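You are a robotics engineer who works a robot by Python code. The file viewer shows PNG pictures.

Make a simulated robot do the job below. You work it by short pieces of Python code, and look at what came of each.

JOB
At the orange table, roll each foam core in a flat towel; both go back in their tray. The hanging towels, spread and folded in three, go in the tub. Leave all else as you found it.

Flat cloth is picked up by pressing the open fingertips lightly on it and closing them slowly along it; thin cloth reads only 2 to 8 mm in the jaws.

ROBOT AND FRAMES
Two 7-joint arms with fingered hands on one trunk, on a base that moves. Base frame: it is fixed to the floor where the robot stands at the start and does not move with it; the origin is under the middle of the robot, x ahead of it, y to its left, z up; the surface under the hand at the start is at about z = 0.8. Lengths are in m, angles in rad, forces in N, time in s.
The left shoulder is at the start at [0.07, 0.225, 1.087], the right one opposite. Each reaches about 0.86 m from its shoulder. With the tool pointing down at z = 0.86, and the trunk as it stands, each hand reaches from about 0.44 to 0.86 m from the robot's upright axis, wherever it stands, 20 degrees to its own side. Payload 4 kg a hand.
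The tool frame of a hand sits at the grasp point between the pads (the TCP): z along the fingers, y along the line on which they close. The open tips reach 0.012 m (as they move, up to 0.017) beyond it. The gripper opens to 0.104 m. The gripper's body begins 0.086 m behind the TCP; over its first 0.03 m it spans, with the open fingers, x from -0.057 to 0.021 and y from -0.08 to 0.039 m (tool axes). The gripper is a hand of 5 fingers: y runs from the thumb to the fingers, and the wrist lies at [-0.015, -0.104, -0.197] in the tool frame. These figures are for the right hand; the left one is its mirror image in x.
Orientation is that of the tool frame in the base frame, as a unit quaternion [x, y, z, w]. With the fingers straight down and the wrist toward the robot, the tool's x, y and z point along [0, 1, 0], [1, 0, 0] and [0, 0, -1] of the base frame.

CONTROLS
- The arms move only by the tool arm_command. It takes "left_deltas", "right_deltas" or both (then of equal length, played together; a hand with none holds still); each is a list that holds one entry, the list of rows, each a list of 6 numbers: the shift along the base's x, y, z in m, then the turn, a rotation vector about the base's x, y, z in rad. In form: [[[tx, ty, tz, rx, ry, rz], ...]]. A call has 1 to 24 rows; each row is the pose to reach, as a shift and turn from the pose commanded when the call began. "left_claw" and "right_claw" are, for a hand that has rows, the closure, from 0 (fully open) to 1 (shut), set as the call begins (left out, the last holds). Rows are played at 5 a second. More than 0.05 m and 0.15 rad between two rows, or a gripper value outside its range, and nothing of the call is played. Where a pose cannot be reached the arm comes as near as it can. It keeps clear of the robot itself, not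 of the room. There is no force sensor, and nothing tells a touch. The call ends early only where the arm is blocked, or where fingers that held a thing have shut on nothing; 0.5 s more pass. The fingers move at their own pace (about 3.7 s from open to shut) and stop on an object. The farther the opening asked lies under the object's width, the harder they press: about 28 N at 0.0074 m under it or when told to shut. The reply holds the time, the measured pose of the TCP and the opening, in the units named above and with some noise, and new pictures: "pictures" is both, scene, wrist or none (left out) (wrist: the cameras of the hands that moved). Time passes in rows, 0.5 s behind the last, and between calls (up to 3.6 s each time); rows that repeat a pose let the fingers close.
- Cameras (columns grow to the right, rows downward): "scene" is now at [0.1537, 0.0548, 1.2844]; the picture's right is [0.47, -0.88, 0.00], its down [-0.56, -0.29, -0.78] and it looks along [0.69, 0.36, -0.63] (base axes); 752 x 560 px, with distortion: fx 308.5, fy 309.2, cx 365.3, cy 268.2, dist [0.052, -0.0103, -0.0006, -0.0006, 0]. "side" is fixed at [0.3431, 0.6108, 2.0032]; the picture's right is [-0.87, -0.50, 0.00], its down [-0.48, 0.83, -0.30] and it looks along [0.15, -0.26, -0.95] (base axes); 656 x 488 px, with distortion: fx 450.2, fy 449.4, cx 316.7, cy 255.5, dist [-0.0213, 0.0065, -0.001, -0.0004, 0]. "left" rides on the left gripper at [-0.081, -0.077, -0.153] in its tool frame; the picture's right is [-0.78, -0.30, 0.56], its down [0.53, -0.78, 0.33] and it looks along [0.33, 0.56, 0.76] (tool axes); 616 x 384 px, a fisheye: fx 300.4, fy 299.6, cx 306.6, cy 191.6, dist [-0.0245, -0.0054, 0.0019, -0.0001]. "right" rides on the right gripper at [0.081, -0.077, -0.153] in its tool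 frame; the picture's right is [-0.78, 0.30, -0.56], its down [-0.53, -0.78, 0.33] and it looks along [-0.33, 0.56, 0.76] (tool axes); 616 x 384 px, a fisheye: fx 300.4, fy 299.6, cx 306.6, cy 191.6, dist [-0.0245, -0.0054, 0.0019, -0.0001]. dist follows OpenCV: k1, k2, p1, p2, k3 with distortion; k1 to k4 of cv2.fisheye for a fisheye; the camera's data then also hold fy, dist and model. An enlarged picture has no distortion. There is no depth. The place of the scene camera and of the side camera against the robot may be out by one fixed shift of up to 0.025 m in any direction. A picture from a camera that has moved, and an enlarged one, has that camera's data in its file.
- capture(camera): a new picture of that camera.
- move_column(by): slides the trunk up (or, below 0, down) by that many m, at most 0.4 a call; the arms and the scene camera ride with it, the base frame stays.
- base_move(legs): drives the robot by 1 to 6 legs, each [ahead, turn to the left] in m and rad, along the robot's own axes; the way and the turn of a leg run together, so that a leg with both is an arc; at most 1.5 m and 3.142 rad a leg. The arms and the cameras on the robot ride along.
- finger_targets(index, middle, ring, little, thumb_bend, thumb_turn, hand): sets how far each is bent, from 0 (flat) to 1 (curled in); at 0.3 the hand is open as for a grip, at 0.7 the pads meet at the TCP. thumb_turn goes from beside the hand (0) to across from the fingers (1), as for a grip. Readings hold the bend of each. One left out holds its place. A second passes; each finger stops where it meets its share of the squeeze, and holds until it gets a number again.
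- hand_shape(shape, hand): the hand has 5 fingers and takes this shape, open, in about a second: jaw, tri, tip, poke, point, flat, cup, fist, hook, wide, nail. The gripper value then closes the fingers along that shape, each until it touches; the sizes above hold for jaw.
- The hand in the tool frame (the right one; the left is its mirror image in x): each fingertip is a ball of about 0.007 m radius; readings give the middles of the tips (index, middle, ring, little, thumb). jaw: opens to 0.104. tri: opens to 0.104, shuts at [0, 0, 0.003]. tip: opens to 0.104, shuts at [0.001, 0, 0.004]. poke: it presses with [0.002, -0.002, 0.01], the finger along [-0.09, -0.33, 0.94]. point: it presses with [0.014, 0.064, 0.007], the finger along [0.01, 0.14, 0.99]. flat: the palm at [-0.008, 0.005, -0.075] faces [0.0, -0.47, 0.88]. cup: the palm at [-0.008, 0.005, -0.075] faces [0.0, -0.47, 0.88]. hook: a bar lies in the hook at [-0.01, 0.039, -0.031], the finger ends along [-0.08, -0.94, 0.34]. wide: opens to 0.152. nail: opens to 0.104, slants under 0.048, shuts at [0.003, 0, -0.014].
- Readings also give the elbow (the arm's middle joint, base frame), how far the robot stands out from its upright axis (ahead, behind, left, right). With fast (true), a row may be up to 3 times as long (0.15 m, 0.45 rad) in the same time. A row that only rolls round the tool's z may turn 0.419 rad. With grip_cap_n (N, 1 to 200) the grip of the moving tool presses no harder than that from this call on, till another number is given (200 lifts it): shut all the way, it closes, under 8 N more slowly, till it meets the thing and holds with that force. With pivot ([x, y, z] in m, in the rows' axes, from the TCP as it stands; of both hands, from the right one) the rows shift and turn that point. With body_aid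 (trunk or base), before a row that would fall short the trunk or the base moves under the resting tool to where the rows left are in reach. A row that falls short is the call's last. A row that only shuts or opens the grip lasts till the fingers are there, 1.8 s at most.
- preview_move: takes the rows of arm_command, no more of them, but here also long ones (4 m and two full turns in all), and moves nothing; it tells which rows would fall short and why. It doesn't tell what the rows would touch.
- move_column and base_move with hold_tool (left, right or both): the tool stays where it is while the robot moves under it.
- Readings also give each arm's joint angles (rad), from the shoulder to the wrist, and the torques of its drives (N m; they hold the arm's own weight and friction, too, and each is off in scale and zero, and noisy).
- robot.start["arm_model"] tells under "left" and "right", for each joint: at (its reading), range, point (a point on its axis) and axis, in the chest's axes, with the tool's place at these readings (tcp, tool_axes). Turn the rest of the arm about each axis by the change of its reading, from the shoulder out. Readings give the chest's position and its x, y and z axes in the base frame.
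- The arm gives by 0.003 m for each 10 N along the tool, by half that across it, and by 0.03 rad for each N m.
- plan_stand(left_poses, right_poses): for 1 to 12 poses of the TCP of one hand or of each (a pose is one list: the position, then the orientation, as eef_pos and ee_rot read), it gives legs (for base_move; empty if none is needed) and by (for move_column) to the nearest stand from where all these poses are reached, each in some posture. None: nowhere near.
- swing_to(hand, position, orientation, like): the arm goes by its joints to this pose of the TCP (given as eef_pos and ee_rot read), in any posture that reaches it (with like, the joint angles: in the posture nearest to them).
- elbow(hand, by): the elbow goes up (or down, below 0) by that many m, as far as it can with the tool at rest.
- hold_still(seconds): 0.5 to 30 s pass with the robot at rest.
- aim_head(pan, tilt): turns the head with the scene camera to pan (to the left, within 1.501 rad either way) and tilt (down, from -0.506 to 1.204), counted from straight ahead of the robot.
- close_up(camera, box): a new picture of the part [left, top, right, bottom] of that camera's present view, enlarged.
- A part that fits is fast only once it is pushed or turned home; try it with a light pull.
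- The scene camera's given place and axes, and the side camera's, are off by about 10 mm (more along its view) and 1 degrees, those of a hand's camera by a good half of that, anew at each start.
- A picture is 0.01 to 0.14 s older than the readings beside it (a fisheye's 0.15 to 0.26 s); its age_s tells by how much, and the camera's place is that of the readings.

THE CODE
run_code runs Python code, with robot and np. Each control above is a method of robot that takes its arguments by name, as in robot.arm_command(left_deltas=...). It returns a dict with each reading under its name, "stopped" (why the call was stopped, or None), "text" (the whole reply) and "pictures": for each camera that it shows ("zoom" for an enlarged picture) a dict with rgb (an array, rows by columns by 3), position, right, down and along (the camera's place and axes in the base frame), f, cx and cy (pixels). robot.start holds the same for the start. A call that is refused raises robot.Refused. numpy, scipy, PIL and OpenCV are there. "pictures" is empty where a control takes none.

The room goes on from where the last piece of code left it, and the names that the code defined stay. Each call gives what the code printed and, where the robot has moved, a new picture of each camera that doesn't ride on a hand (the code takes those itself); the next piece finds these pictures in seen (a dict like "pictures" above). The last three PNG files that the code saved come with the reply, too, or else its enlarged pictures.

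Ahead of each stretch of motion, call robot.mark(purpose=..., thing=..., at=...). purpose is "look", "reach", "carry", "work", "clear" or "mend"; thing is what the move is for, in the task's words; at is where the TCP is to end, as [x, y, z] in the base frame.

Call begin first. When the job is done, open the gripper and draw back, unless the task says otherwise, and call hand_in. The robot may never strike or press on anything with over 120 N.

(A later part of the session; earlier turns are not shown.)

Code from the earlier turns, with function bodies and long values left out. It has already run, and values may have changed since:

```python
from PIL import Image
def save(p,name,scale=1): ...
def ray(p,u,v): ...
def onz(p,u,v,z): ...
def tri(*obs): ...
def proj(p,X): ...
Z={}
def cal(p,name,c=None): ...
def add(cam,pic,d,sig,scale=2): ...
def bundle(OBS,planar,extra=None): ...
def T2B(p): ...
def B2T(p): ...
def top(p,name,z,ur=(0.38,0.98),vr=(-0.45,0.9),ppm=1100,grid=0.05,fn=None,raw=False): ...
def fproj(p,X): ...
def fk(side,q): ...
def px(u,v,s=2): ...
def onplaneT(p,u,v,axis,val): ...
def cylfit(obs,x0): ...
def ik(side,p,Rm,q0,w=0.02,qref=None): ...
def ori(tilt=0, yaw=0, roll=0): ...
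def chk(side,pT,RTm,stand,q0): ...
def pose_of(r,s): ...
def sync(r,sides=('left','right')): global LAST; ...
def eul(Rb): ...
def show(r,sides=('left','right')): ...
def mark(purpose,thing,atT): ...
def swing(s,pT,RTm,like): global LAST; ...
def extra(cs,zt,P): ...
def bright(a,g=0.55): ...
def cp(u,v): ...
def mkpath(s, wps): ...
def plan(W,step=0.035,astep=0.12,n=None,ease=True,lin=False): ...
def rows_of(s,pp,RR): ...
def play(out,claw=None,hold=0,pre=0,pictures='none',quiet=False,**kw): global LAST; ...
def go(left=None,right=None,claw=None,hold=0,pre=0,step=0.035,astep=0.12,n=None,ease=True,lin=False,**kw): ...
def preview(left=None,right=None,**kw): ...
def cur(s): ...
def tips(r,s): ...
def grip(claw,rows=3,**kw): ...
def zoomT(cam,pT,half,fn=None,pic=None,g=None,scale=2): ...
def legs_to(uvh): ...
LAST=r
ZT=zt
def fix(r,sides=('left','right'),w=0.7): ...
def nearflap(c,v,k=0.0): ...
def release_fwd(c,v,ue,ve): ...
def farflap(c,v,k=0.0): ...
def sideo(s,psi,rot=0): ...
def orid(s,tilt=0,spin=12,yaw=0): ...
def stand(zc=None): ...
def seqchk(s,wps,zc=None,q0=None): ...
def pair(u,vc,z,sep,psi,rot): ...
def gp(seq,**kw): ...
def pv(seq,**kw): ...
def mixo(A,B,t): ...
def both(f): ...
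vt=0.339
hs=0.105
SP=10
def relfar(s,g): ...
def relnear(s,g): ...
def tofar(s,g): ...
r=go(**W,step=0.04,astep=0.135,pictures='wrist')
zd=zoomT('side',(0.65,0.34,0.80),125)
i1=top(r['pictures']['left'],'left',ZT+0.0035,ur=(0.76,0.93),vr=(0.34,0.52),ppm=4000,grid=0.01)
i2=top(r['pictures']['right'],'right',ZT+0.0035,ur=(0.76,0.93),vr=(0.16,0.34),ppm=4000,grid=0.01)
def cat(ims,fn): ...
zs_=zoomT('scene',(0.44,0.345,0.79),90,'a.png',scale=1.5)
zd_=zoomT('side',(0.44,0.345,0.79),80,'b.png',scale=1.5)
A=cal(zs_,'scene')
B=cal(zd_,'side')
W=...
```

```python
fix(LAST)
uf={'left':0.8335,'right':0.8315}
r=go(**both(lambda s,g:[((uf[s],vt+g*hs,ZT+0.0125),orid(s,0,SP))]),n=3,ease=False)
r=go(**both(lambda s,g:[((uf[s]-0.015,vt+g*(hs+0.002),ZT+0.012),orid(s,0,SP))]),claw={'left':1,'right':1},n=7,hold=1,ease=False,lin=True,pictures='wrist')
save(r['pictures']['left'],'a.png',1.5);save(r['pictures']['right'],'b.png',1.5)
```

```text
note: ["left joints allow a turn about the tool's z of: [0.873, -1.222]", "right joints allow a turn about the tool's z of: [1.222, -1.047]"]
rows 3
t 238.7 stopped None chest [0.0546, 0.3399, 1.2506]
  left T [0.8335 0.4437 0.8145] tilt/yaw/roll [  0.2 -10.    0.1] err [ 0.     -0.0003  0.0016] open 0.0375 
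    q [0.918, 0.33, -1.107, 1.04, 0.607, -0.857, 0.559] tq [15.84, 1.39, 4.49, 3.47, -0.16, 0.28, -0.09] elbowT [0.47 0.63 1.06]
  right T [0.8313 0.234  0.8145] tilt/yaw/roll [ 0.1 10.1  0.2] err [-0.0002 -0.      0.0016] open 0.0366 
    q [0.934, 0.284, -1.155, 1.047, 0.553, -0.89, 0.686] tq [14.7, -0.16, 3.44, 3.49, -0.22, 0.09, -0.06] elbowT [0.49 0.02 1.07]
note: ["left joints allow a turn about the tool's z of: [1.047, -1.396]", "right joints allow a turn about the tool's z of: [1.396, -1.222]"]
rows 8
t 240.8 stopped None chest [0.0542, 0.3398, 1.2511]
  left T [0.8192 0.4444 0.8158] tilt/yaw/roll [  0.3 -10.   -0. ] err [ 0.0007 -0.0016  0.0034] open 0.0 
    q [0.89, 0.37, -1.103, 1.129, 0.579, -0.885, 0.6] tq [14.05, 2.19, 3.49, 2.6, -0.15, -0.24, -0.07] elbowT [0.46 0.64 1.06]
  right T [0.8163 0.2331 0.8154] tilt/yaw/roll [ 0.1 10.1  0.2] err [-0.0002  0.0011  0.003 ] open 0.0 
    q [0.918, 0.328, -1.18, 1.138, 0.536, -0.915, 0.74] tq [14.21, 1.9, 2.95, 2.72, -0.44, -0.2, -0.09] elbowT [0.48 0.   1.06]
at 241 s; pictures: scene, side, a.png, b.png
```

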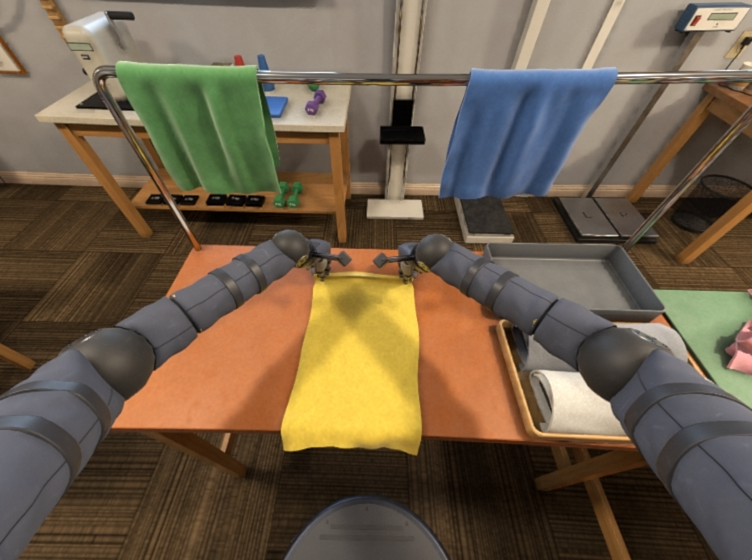

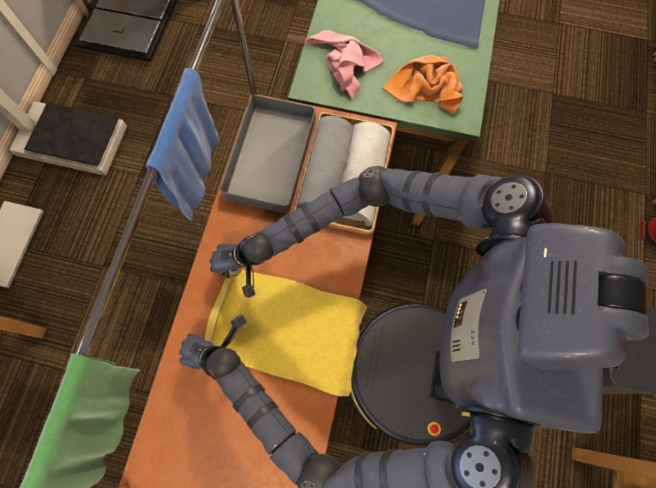

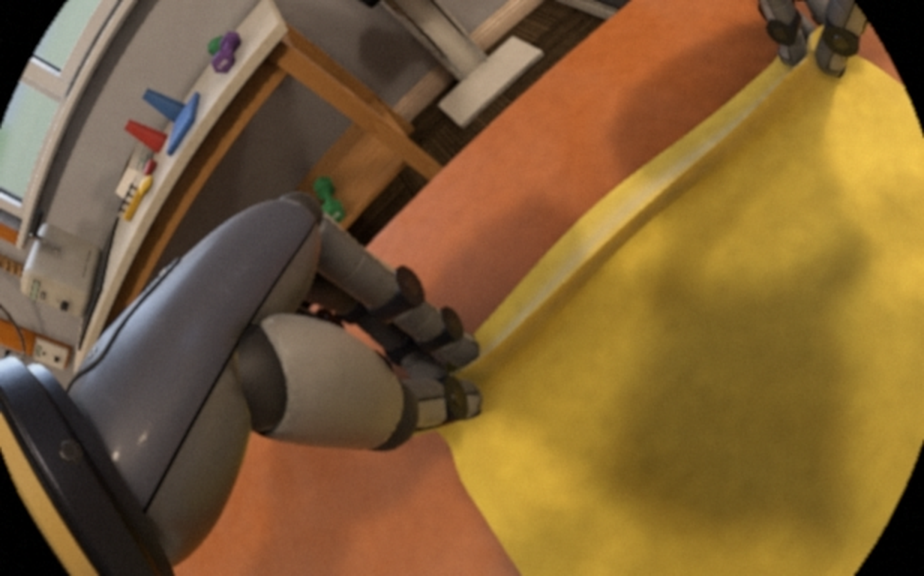

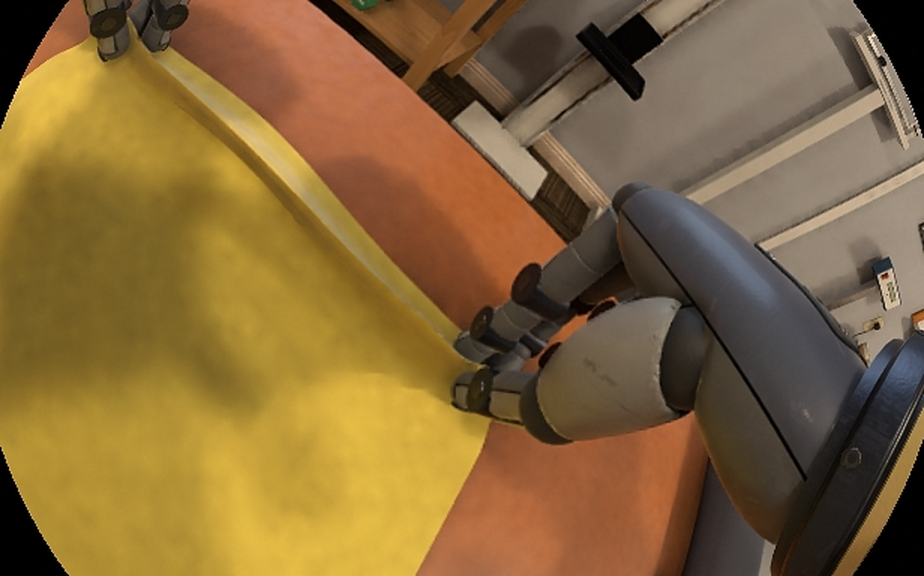

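```python
vt2=vt+0.004
W=both(lambda s,g:[((uf[s]-0.008,vt+g*(hs+0.002),0.822),orid(s,0,SP)),((uf[s]+0.042,vt2+g*(hs+0.002),0.826),orid(s,2,SP))])
mark('work','yellow towel, draw it fully onto the table',W['right'][-1][0])
r=go(**W,step=0.02,pictures='wrist')
zd=zoomT('side',(0.67,0.34,0.80),125)
top(zd,'side',ZT+0.003,ur=(0.40,0.95),vr=(0.14,0.56),ppm=1800,grid=0.02,fn='t.png')
save(r['pictures']['right'],'b.png',1.5)
```

```text
note: ["left joints allow a turn about the tool's z of: [0.524, -1.047]", "right joints allow a turn about the tool's z of: [0.873, -0.524]"]
rows 6
t 242.5 stopped None chest [0.0555, 0.3403, 1.251]
  left T [0.8747 0.4479 0.8254] tilt/yaw/roll [  1.6 -10.1   0.2] err [-0.0008 -0.0021 -0.0006] open 0.0 
    q [0.993, 0.237, -1.077, 0.81, 0.681, -0.773, 0.414] tq [19.16, 2.53, 4.26, 3.2, -0.68, 0.47, -0.05] elbowT [0.49 0.6  1.08]
  right T [0.8726 0.2374 0.8261] tilt/yaw/roll [ 1.8 10.1 -0.1] err [-0.0009  0.0014  0.0001] open 0.0 
    q [1.011, 0.188, -1.152, 0.824, 0.614, -0.798, 0.581] tq [18.21, 1.67, 3.44, 2.83, -0.69, 0.17, -0.06] elbowT [0.5  0.05 1.08]
at 243 s; pictures: scene, side, t.png, b.png
```

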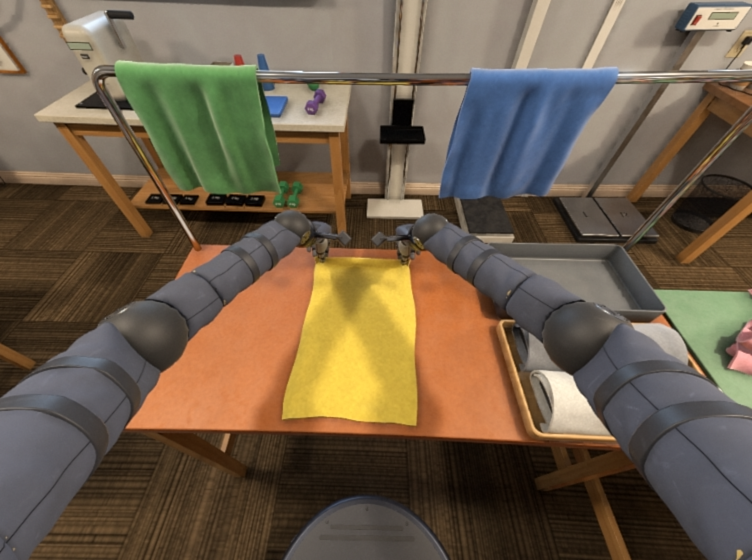

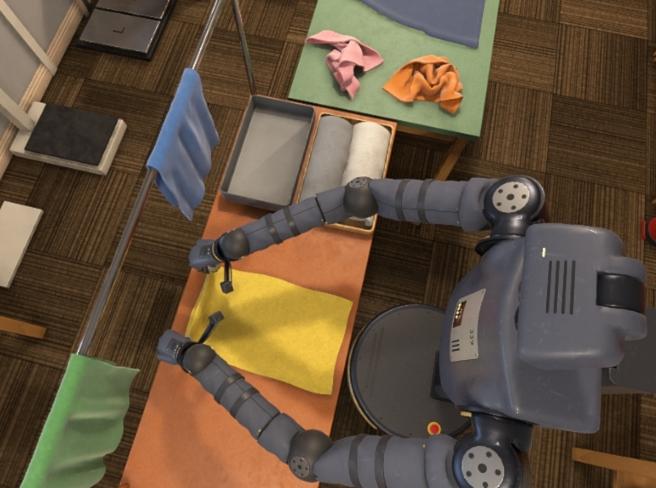

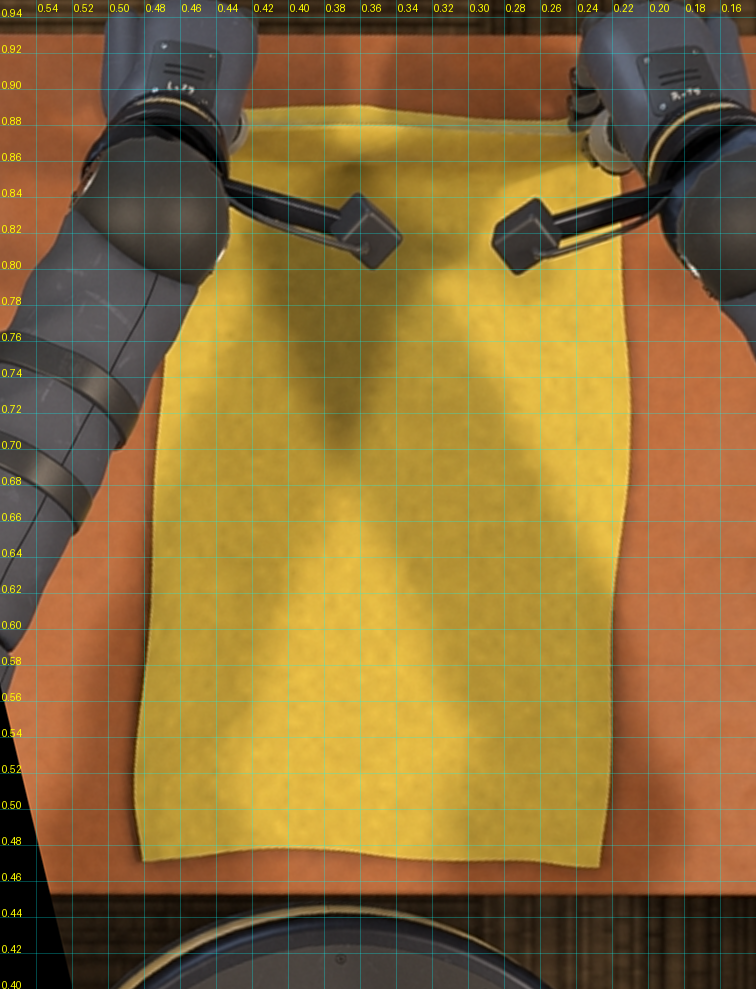

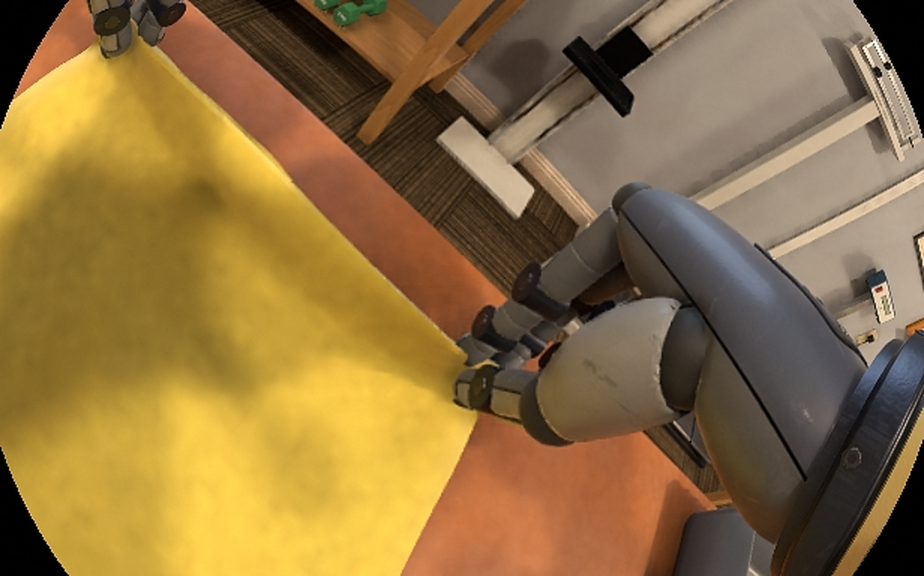

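```python
def farfold(u0,ue,v0,v1,h,du=0.0):
    # u0: TCP now, ue: TCP at the end
    def f(s,g):
        d=u0-ue;o=g*du
        P=[(u0-0.11*d,0.868,5,0.1),(u0-0.44*d,0.902,15,0.45),(u0-0.80*d,0.882,27,0.85),(ue+0.004,0.846,34,1),(ue,0.832,35,1)]
        return [((u+o,v0+(v1-v0)*k+g*h,z),orid(s,t,SP)) for u,z,t,k in P]
    return both(f)
W=farfold(0.8745,0.683,vt2,0.346,hs+0.001,0.001)
r=preview(**W)
if 'every row is in reach' in r['text']:
    mark('work','yellow towel, fold the far third over',W['right'][-1][0])
    r=go(**W,step=0.024,astep=0.09,pictures='wrist')
    zd=zoomT('side',(0.67,0.34,0.80),125)
    top(zd,'side',ZT+0.006,ur=(0.44,0.90),vr=(0.14,0.56),ppm=1800,grid=0.02,fn='t.png')
    save(r['pictures']['left'],'a.png',1.5);save(r['pictures']['right'],'b.png',1.5)
```

```text
every row is in reach
left fingertips at the last pose, as now bent (base frame): [[0.538, 0.623, 0.832], [0.535, 0.639, 0.832], [0.528, 0.652, 0.834], [0.52, 0.664, 0.847], [0.525, 0.627, 0.824]]
right fingertips at the last pose, as now bent (base frame): [[0.592, 0.427, 0.83], [0.599, 0.412, 0.832], [0.6, 0.395, 0.834], [0.601, 0.38, 0.847], [0.583, 0.416, 0.823]]
note: ["left joints allow a turn about the tool's z of: [1.745, -1.745]", "right joints allow a turn about the tool's z of: [1.745, -1.745]"]
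rows 13
t 245.5 stopped None chest [0.0549, 0.3401, 1.2506]
  left T [0.6835 0.451  0.8323] tilt/yaw/roll [34.6 -8.5  5.7] err [-0.0005 -0.001   0.0003] open 0.0 
    q [0.312, 0.656, -1.04, 1.834, -0.661, -0.836, 1.36] tq [9.01, 4.23, 5.15, 4.68, -0.8, -0.31, -0.08] elbowT [0.3  0.73 1.  ]
  right T [0.6811 0.2404 0.8326] tilt/yaw/roll [34.5  8.2 -5.8] err [-0.0009  0.0004  0.0006] open 0.0 
    q [0.473, 0.565, -1.276, 1.808, -0.661, -1.061, 1.445] tq [9.82, 2.94, 4.21, 4.83, -0.81, -0.61, -0.16] elbowT [ 0.36 -0.07  1.  ]
at 245 s; pictures: scene, side, t.png, a.png, b.png
```

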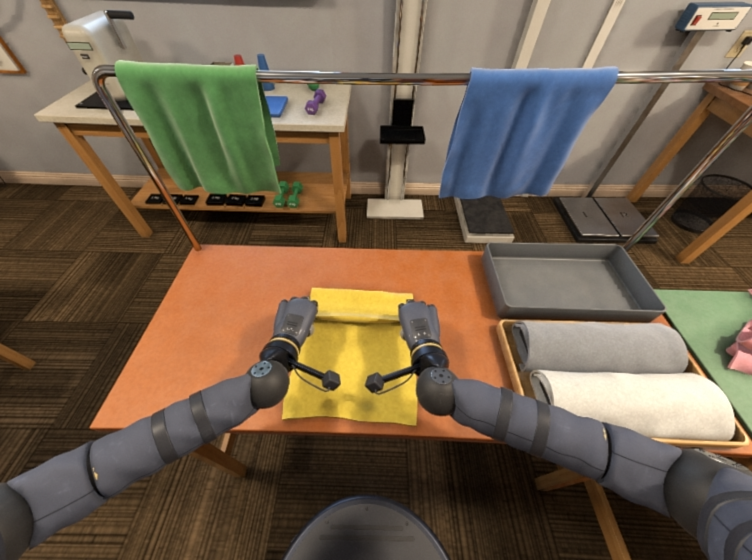

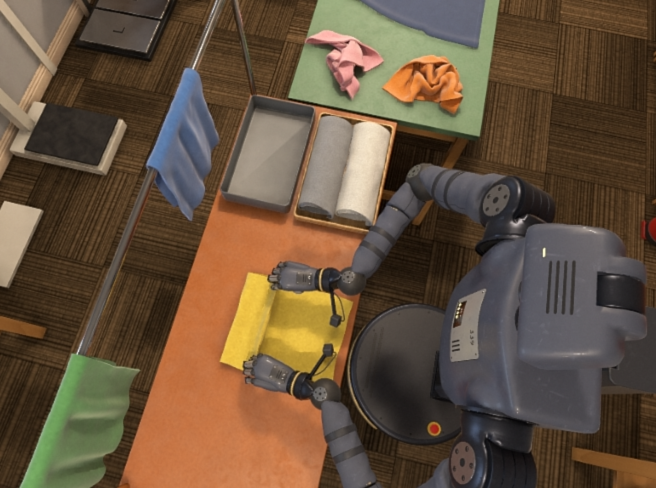

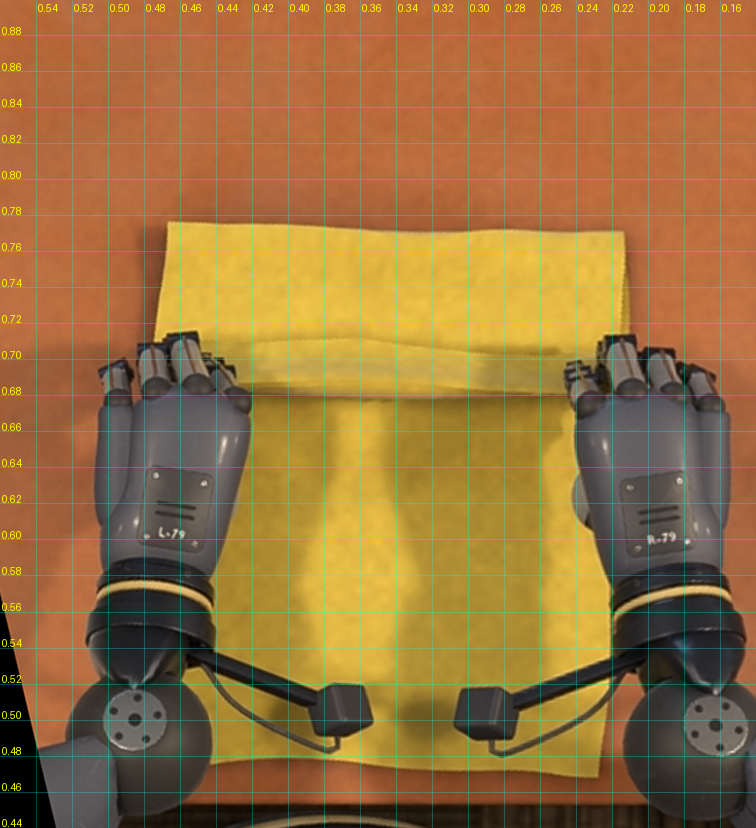

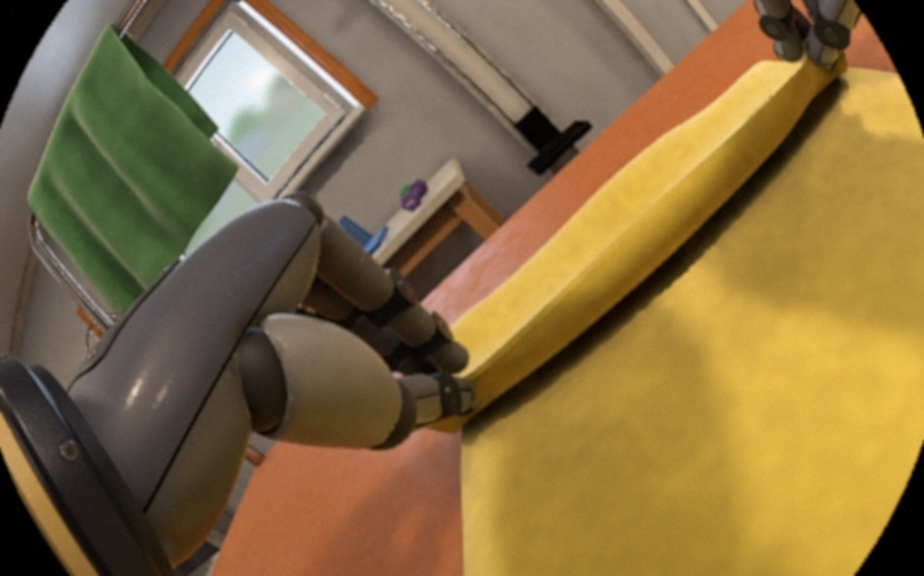

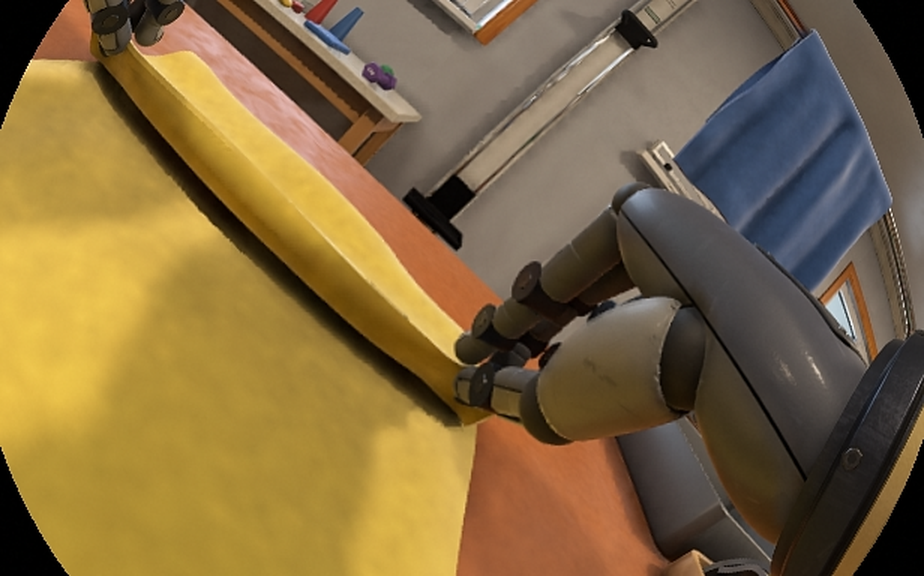

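```python
def relfarfold(s,g):
    p,R_=cur(s)
    return [((p[0]-0.013,p[1],p[2]+0.003),R_),((p[0]-0.045,p[1],p[2]+0.022),orid(s,31,SP))]
vn=0.354;un={'left':0.5035,'right':0.5005}
def tonear(s,g):
    return [((0.565,vn+g*hs,0.865),orid(s,15,SP)),((0.512,vn+g*hs,0.85),orid(s,2,SP)),((un[s],vn+g*hs,0.833),orid(s,0,SP))]
r=preview(**both(lambda s,g:relfarfold(s,g)+tonear(s,g)+[((un[s],vn+g*hs,0.812),orid(s,0,SP))]))
if 'every row is in reach' in r['text']:
    W=both(relfarfold)
    mark('clear','yellow towel, far flap',W['right'][-1][0])
    r=go(**W,claw={'left':0.645,'right':0.645},pre=4,n=4,ease=False)
    mark('reach','yellow towel, near edge',(un['right'],vn-hs,0.8125))
    r=go(**both(tonear),step=0.03,astep=0.12,pictures='wrist')
    zd=zoomT('side',(0.67,0.34,0.80),125)
    top(zd,'side',ZT+0.006,ur=(0.44,0.90),vr=(0.14,0.56),ppm=1800,grid=0.02,fn='t.png')
    i1=top(r['pictures']['left'],'left',ZT+0.0035,ur=(0.44,0.66),vr=(0.34,0.52),ppm=3500,grid=0.01)
    i2=top(r['pictures']['right'],'right',ZT+0.0035,ur=(0.44,0.66),vr=(0.18,0.36),ppm=3500,grid=0.01)
    cat([i1,i2],'w.png')
    zoomT('scene',(0.66,0.345,0.80),100,'a.png',scale=1.5,g=1.3)
    print(tips(r,'left').round(3));print(tips(r,'right').round(3))
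```

```text
every row is in reach
left fingertips at the last pose, as now bent (base frame): [[0.362, 0.581, 0.807], [0.359, 0.595, 0.806], [0.353, 0.609, 0.811], [0.353, 0.623, 0.824], [0.347, 0.582, 0.808]]
right fingertips at the last pose, as now bent (base frame): [[0.413, 0.385, 0.807], [0.421, 0.37, 0.807], [0.424, 0.353, 0.811], [0.432, 0.341, 0.824], [0.402, 0.374, 0.808]]
note: ["left joints allow a turn about the tool's z of: [1.571, -1.92]", "right joints allow a turn about the tool's z of: [1.745, -1.745]"]
rows 8
t 248.4 stopped None chest [0.055, 0.3402, 1.2508]
  left T [0.638  0.452  0.8543] tilt/yaw/roll [30.5 -8.5  5.3] err [-0.001   0.      0.0003] open 0.0372 
    q [0.279, 0.735, -1.056, 2.039, -0.545, -0.974, 1.265] tq [7.72, 4.05, 4.17, 5.79, -0.77, 0.17, 0.03] elbowT [0.29 0.75 1.01]
  right T [0.6364 0.2397 0.8548] tilt/yaw/roll [30.7  8.5 -5.2] err [-0.0006 -0.0003  0.0008] open 0.0366 
    q [0.429, 0.616, -1.267, 2.004, -0.576, -1.18, 1.339] tq [8.31, 2.2, 3.67, 4.96, -1.1, 0.13, 0.02] elbowT [ 0.35 -0.08  1.  ]
note: ["left joints allow a turn about the tool's z of: [4.887, -1.396]", "right joints allow a turn about the tool's z of: [1.222, -5.061]"]
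rows 8
t 250.4 stopped None chest [0.0552, 0.3402, 1.2513]
  left T [0.5037 0.4592 0.833 ] tilt/yaw/roll [  0.1 -10.    0.2] err [ 0.0002  0.0002 -0.    ] open 0.0372 
    q [0.267, 0.853, -1.08, 2.313, 0.045, -1.295, 1.091] tq [5.99, 5.06, 3.61, 5.6, -0.7, 0.46, 0.04] elbowT [0.28 0.78 1.03]
  right T [0.4999 0.2493 0.8331] tilt/yaw/roll [-0.2 10.   0. ] err [-0.0006  0.0003  0.0001] open 0.0366 
    q [0.377, 0.613, -1.246, 2.253, -0.042, -1.508, 1.18] tq [6.58, 1.61, 2.85, 5.71, -0.7, 0.1, -0.01] elbowT [ 0.33 -0.08  0.99]
[[0.529 0.449 0.829]
 [0.531 0.466 0.829]
 [0.534 0.482 0.833]
 [0.539 0.497 0.845]
 [0.476 0.465 0.83 ]]
[[0.524 0.259 0.83 ]
 [0.527 0.243 0.828]
 [0.531 0.226 0.833]
 [0.535 0.211 0.845]
 [0.473 0.245 0.83 ]]
at 250 s; pictures: scene, side, t.png, w.png, a.png
```

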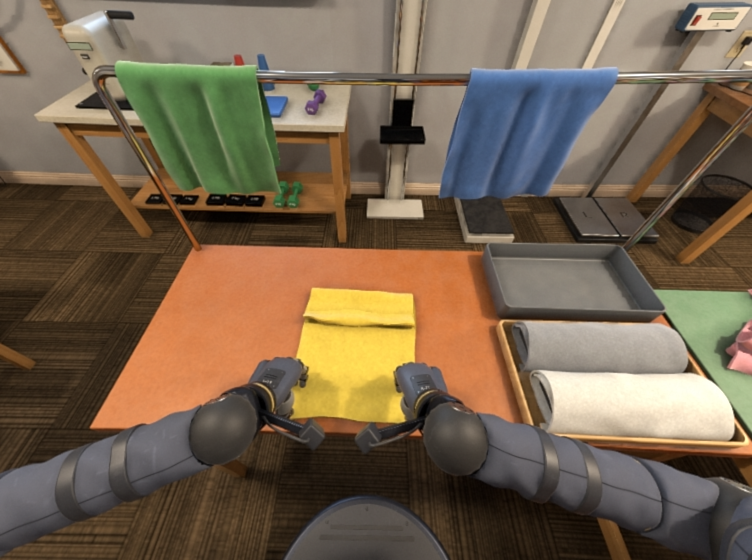

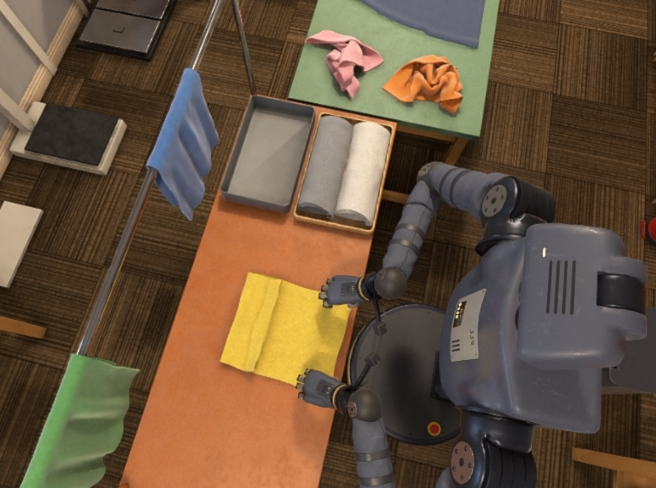

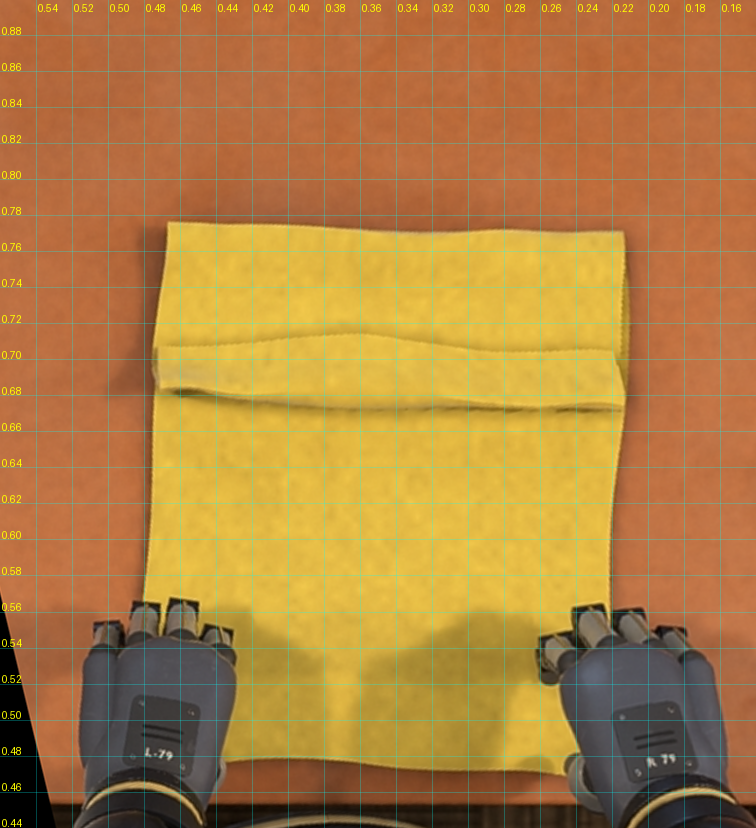

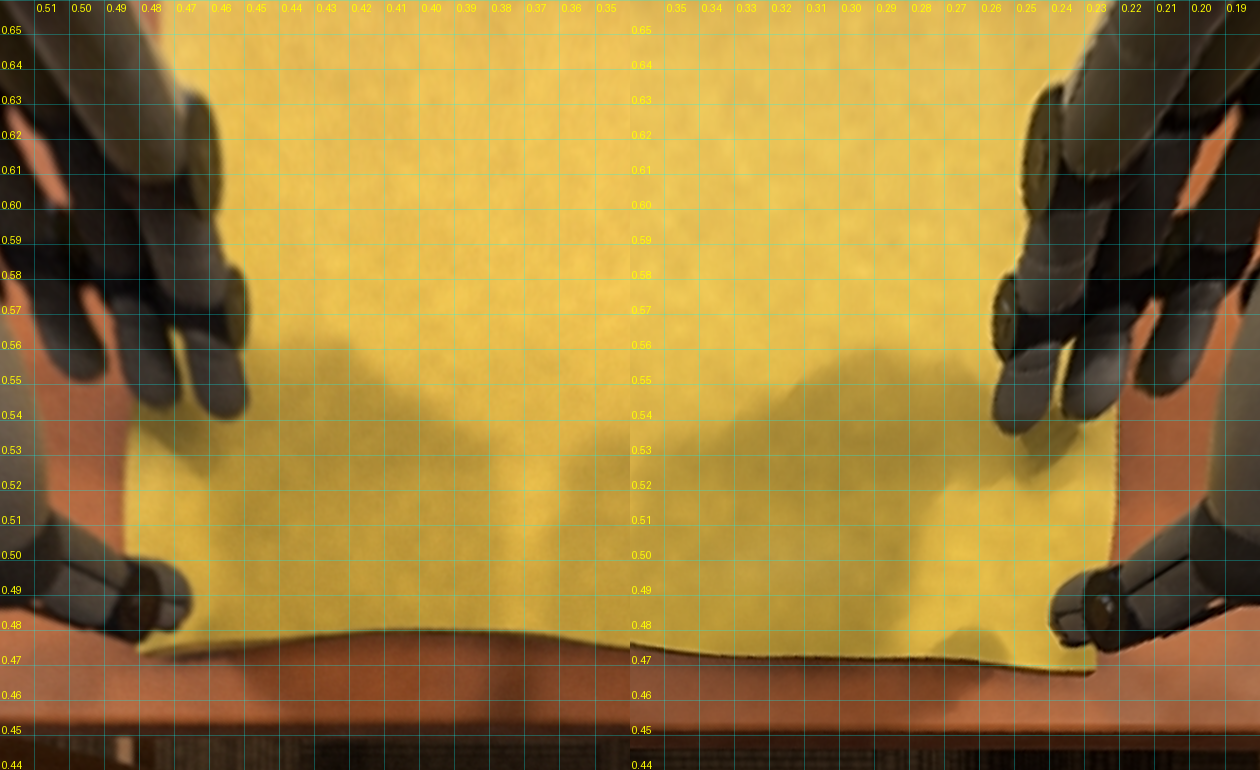

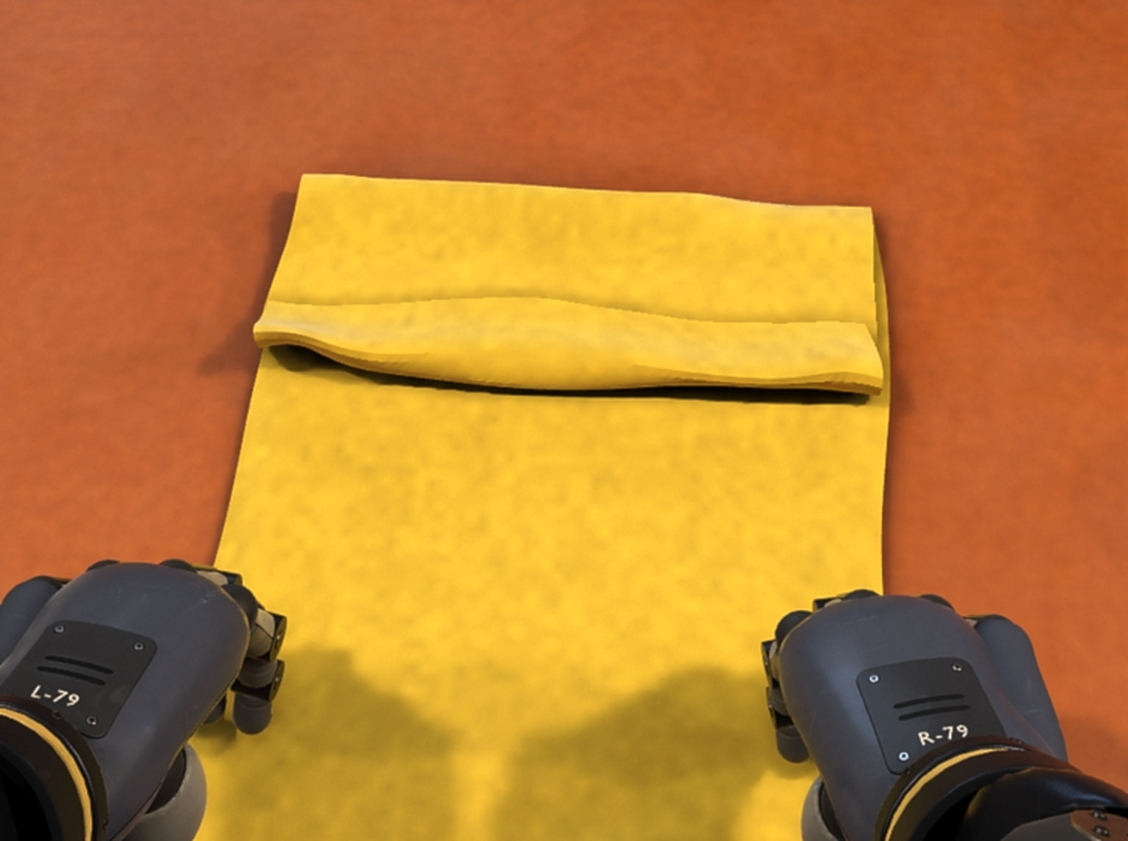

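```python
ims=[]
for cam,p,h in [('scene',(0.69,0.45,0.81),40),('scene',(0.69,0.24,0.81),40)]:
    z=zoomT(cam,p,h);ims.append(Image.fromarray(bright(z['rgb'],1.6)));Z['h%d'%len(ims)]=z
cat(ims,'a.png')
ims=[]
for cam,p,h in [('right',(0.69,0.43,0.81),50),('left',(0.69,0.26,0.81),50)]:
    z=zoomT(cam,p,h);ims.append(Image.fromarray(bright(z['rgb'],1.5)).resize((750,750),Image.LANCZOS));Z['hw'+cam]=z
cat(ims,'b.png')
ims=[]
for cam,p,h in [('side',(0.69,0.45,0.81),30),('side',(0.69,0.24,0.81),30)]:
    z=zoomT(cam,p,h);ims.append(Image.fromarray(bright(z['rgb'],1.5)));Z['hd%d'%len(ims)]=z
cat(ims,'c.png')
```

```text
at 250 s; pictures: a.png, b.png, c.png
```

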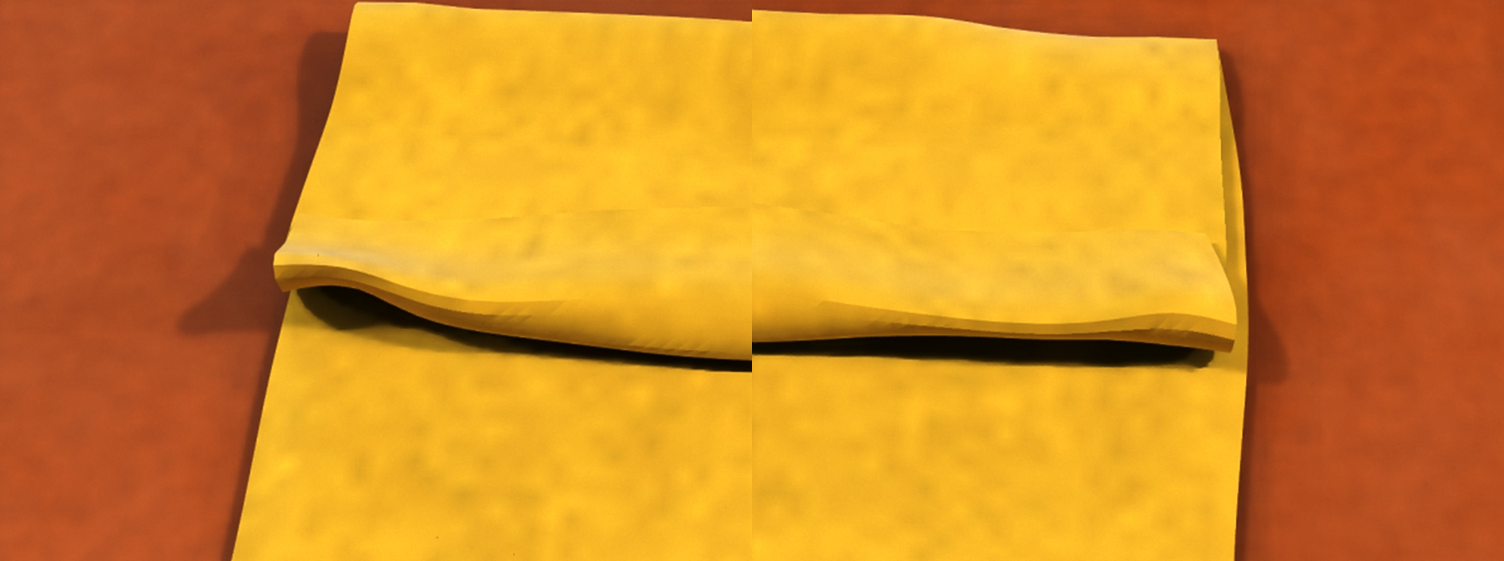

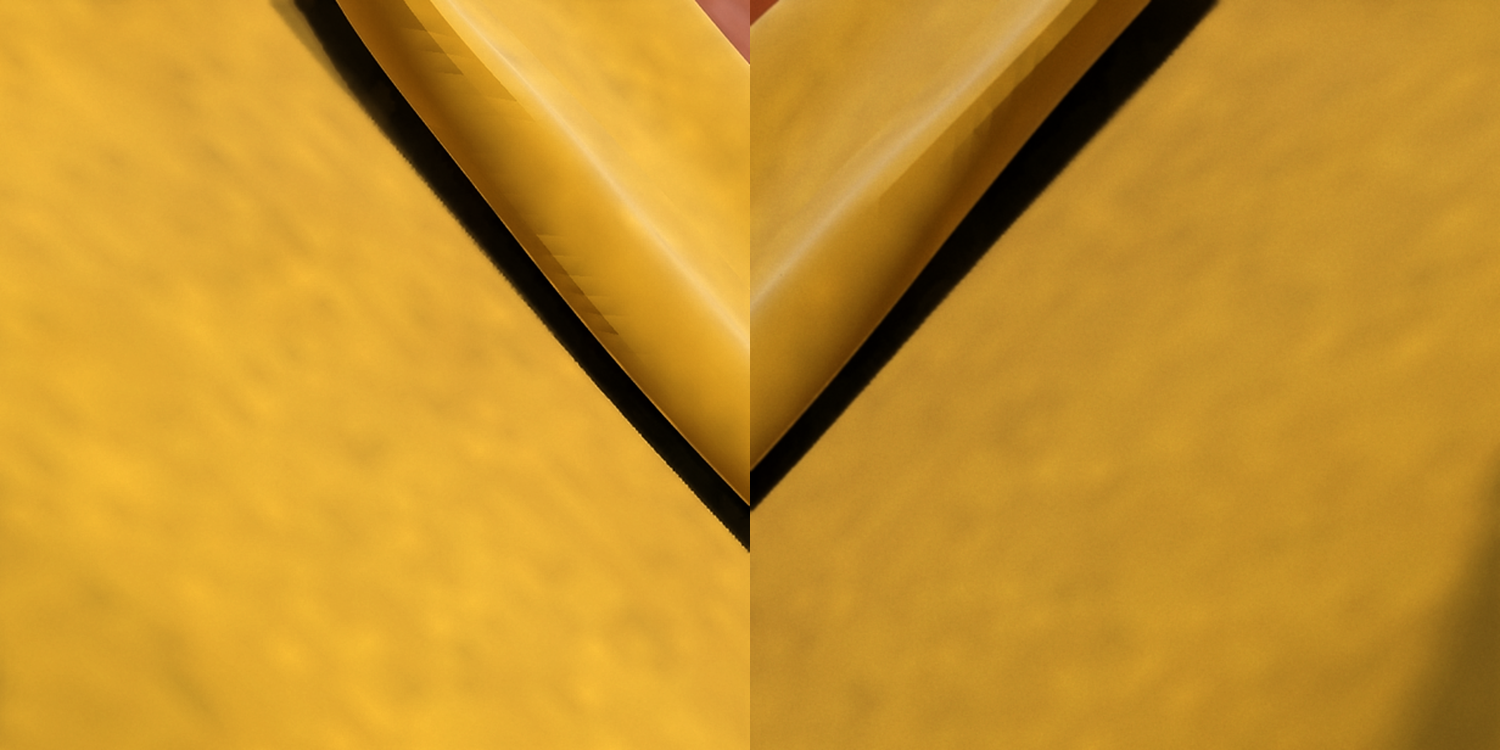

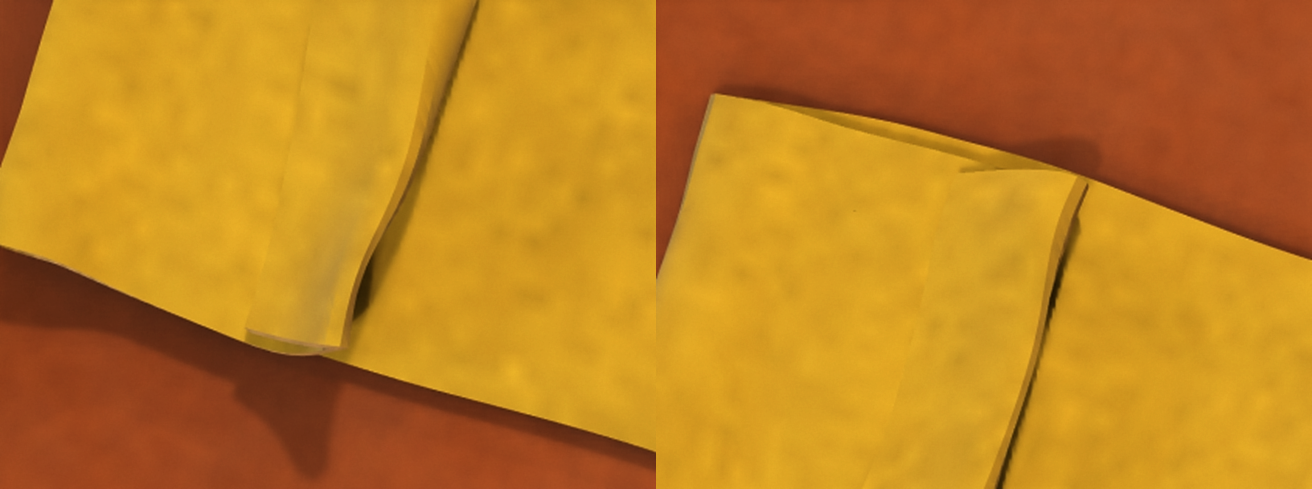

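```python
vm=0.3435;hm=0.096;SM=13
um={'left':0.7425,'right':0.7395}
W=both(lambda s,g:[((0.58,vn+g*hs,0.868),orid(s,2,SP)),((0.71,vm+g*(hm+0.003),0.866),orid(s,0,SM)),((um[s],vm+g*hm,0.838),orid(s,0,SM)),((um[s],vm+g*hm,ZT+0.015),orid(s,0,SM))])
r=preview(**W)
if 'every row is in reach' in r['text']:
    mark('mend','yellow towel, turned-back hem',W['right'][-1][0])
    r=go(**W,claw={'left':0.75,'right':0.75},step=0.032,pictures='wrist')
    print(tips(r,'left').round(4));print(tips(r,'right').round(4))
    save(bright(r['pictures']['left']['rgb'],1.3),'a.png',1.5);save(bright(r['pictures']['right']['rgb'],1.3),'b.png',1.5)
```

```text
every row is in reach
left fingertips at the last pose, as now bent (base frame): [[0.617, 0.624, 0.812], [0.616, 0.641, 0.812], [0.616, 0.657, 0.816], [0.617, 0.673, 0.828], [0.564, 0.627, 0.813]]
right fingertips at the last pose, as now bent (base frame): [[0.661, 0.461, 0.812], [0.669, 0.446, 0.812], [0.678, 0.432, 0.816], [0.687, 0.419, 0.828], [0.618, 0.43, 0.813]]
note: ["left joints allow a turn about the tool's z of: [1.745, -2.094]", "right joints allow a turn about the tool's z of: [1.92, -1.92]"]
rows 11
t 253.2 stopped None chest [0.0544, 0.34, 1.2512]
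  left T [0.7429 0.4394 0.8178] tilt/yaw/roll [  0.  -13.1   0.3] err [ 0.0004 -0.0001  0.0024] open 0.0257 
    q [0.707, 0.492, -1.011, 1.499, 0.459, -1.025, 0.649] tq [13.12, 0.84, 4.29, 3.88, -0.04, 0.34, -0.03] elbowT [0.41 0.68 1.03]
  right T [0.7394 0.2477 0.8173] tilt/yaw/roll [ 0.1 13.1  0.1] err [-0.0001  0.0002  0.0019] open 0.0264 
    q [0.735, 0.414, -1.08, 1.492, 0.38, -1.08, 0.787] tq [11.77, 1.41, 3.95, 4.01, -0.38, 0.2, 0.05] elbowT [ 0.44 -0.02  1.03]
[[0.7607 0.4293 0.8136]
 [0.7651 0.4457 0.813 ]
 [0.7691 0.4609 0.8178]
 [0.7751 0.4761 0.8306]
 [0.7233 0.4443 0.8151]]
[[0.7578 0.2577 0.8125]
 [0.7615 0.2408 0.8134]
 [0.7661 0.2253 0.8178]
 [0.7703 0.2102 0.8289]
 [0.7187 0.2429 0.8147]]
at 253 s; pictures: scene, side, a.png, b.png
```

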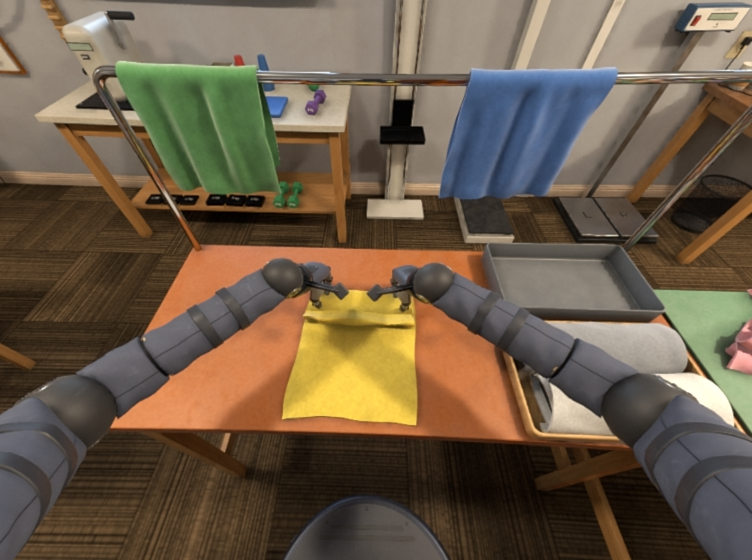

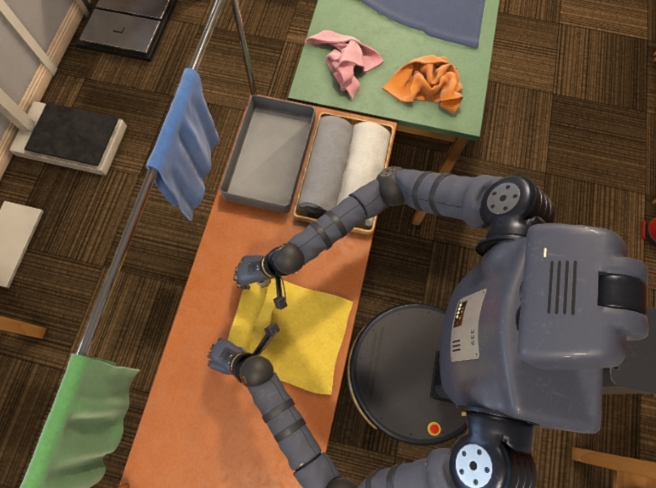

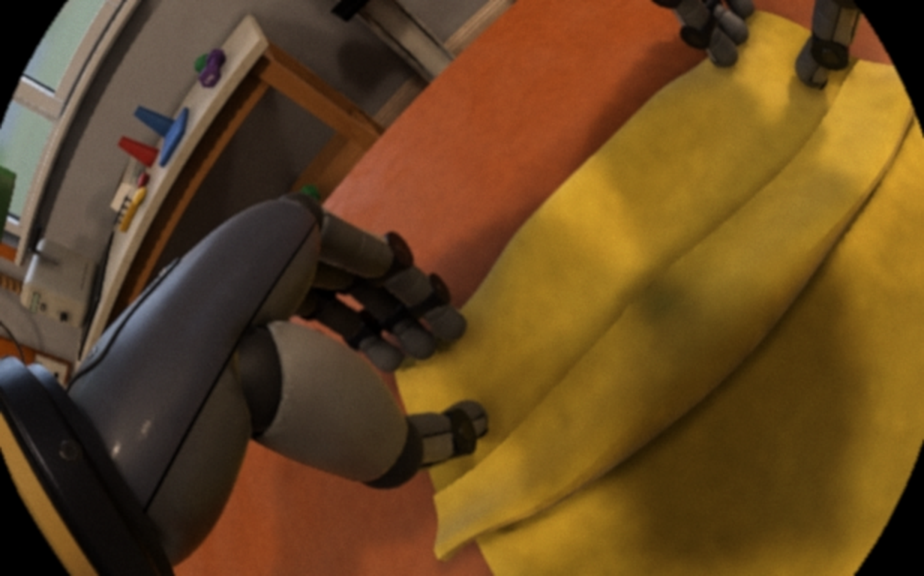

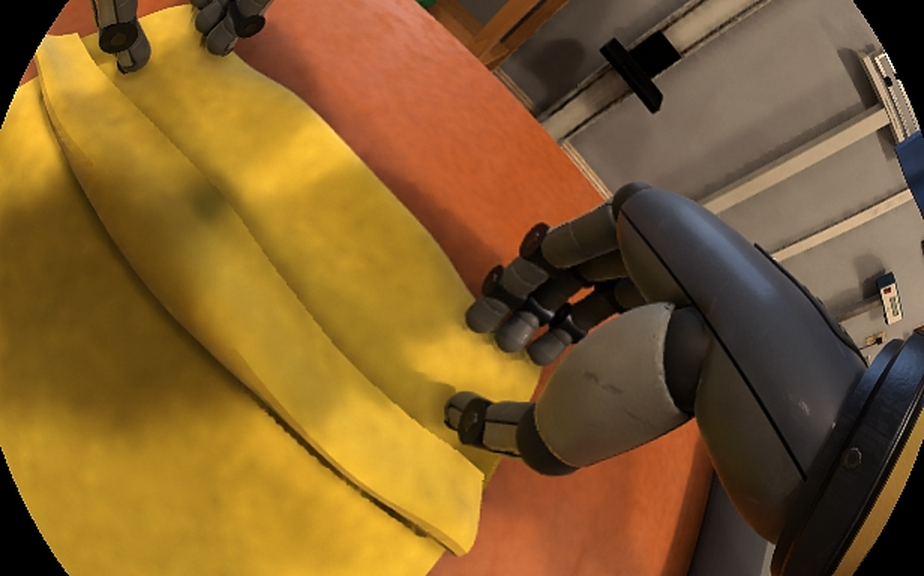

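```python
def stroke(s,g):
    p,R_=cur(s);return [(p-0.039*R_[:,1]+[0,0,0.0005],R_)]
W=both(stroke)
mark('mend','yellow towel, stroke the hem open',W['right'][-1][0])
r=go(**W,claw={'left':0.0,'right':0.0},n=14,ease=False,lin=True,pictures='wrist')
print(tips(r,'left').round(4));print(tips(r,'right').round(4))
save(bright(r['pictures']['left']['rgb'],1.3),'a.png',1.5);save(bright(r['pictures']['right']['rgb'],1.3),'b.png',1.5)
zoomT('scene',(0.66,0.345,0.80),100,'c.png',scale=1.5,g=1.3)
```

```text
note: ["left joints allow a turn about the tool's z of: [2.443, -2.094]", "right joints allow a turn about the tool's z of: [1.745, -2.443]"]
rows 14
t 256.5 stopped None chest [0.0551, 0.3402, 1.2504]
  left T [0.7047 0.4485 0.8164] tilt/yaw/roll [ -0.3 -13.1   0.3] err [0.0002 0.0002 0.0005] open 0.0945 
    q [0.644, 0.579, -1.023, 1.658, 0.424, -1.061, 0.723] tq [13.29, 3.08, 5.36, 4.05, -0.33, 0.54, -0.07] elbowT [0.39 0.71 1.03]
  right T [0.7014 0.239  0.8165] tilt/yaw/roll [-0.1 12.9 -0.1] err [-0.0001  0.0003  0.0006] open 0.1035 
    q [0.663, 0.485, -1.077, 1.655, 0.333, -1.136, 0.843] tq [12.19, 1.86, 4.38, 4.6, -0.39, 0.39, -0.08] elbowT [ 0.42 -0.05  1.02]
[[0.7593 0.4295 0.8135]
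 [0.7642 0.4459 0.8119]
 [0.7696 0.4619 0.8154]
 [0.7696 0.4778 0.8345]
 [0.6469 0.4603 0.815 ]]
[[0.7575 0.2585 0.8126]
 [0.7612 0.2414 0.8135]
 [0.7664 0.225  0.8155]
 [0.7667 0.2105 0.8352]
 [0.6433 0.2261 0.8153]]
at 259 s; pictures: scene, side, a.png, b.png, c.png
```

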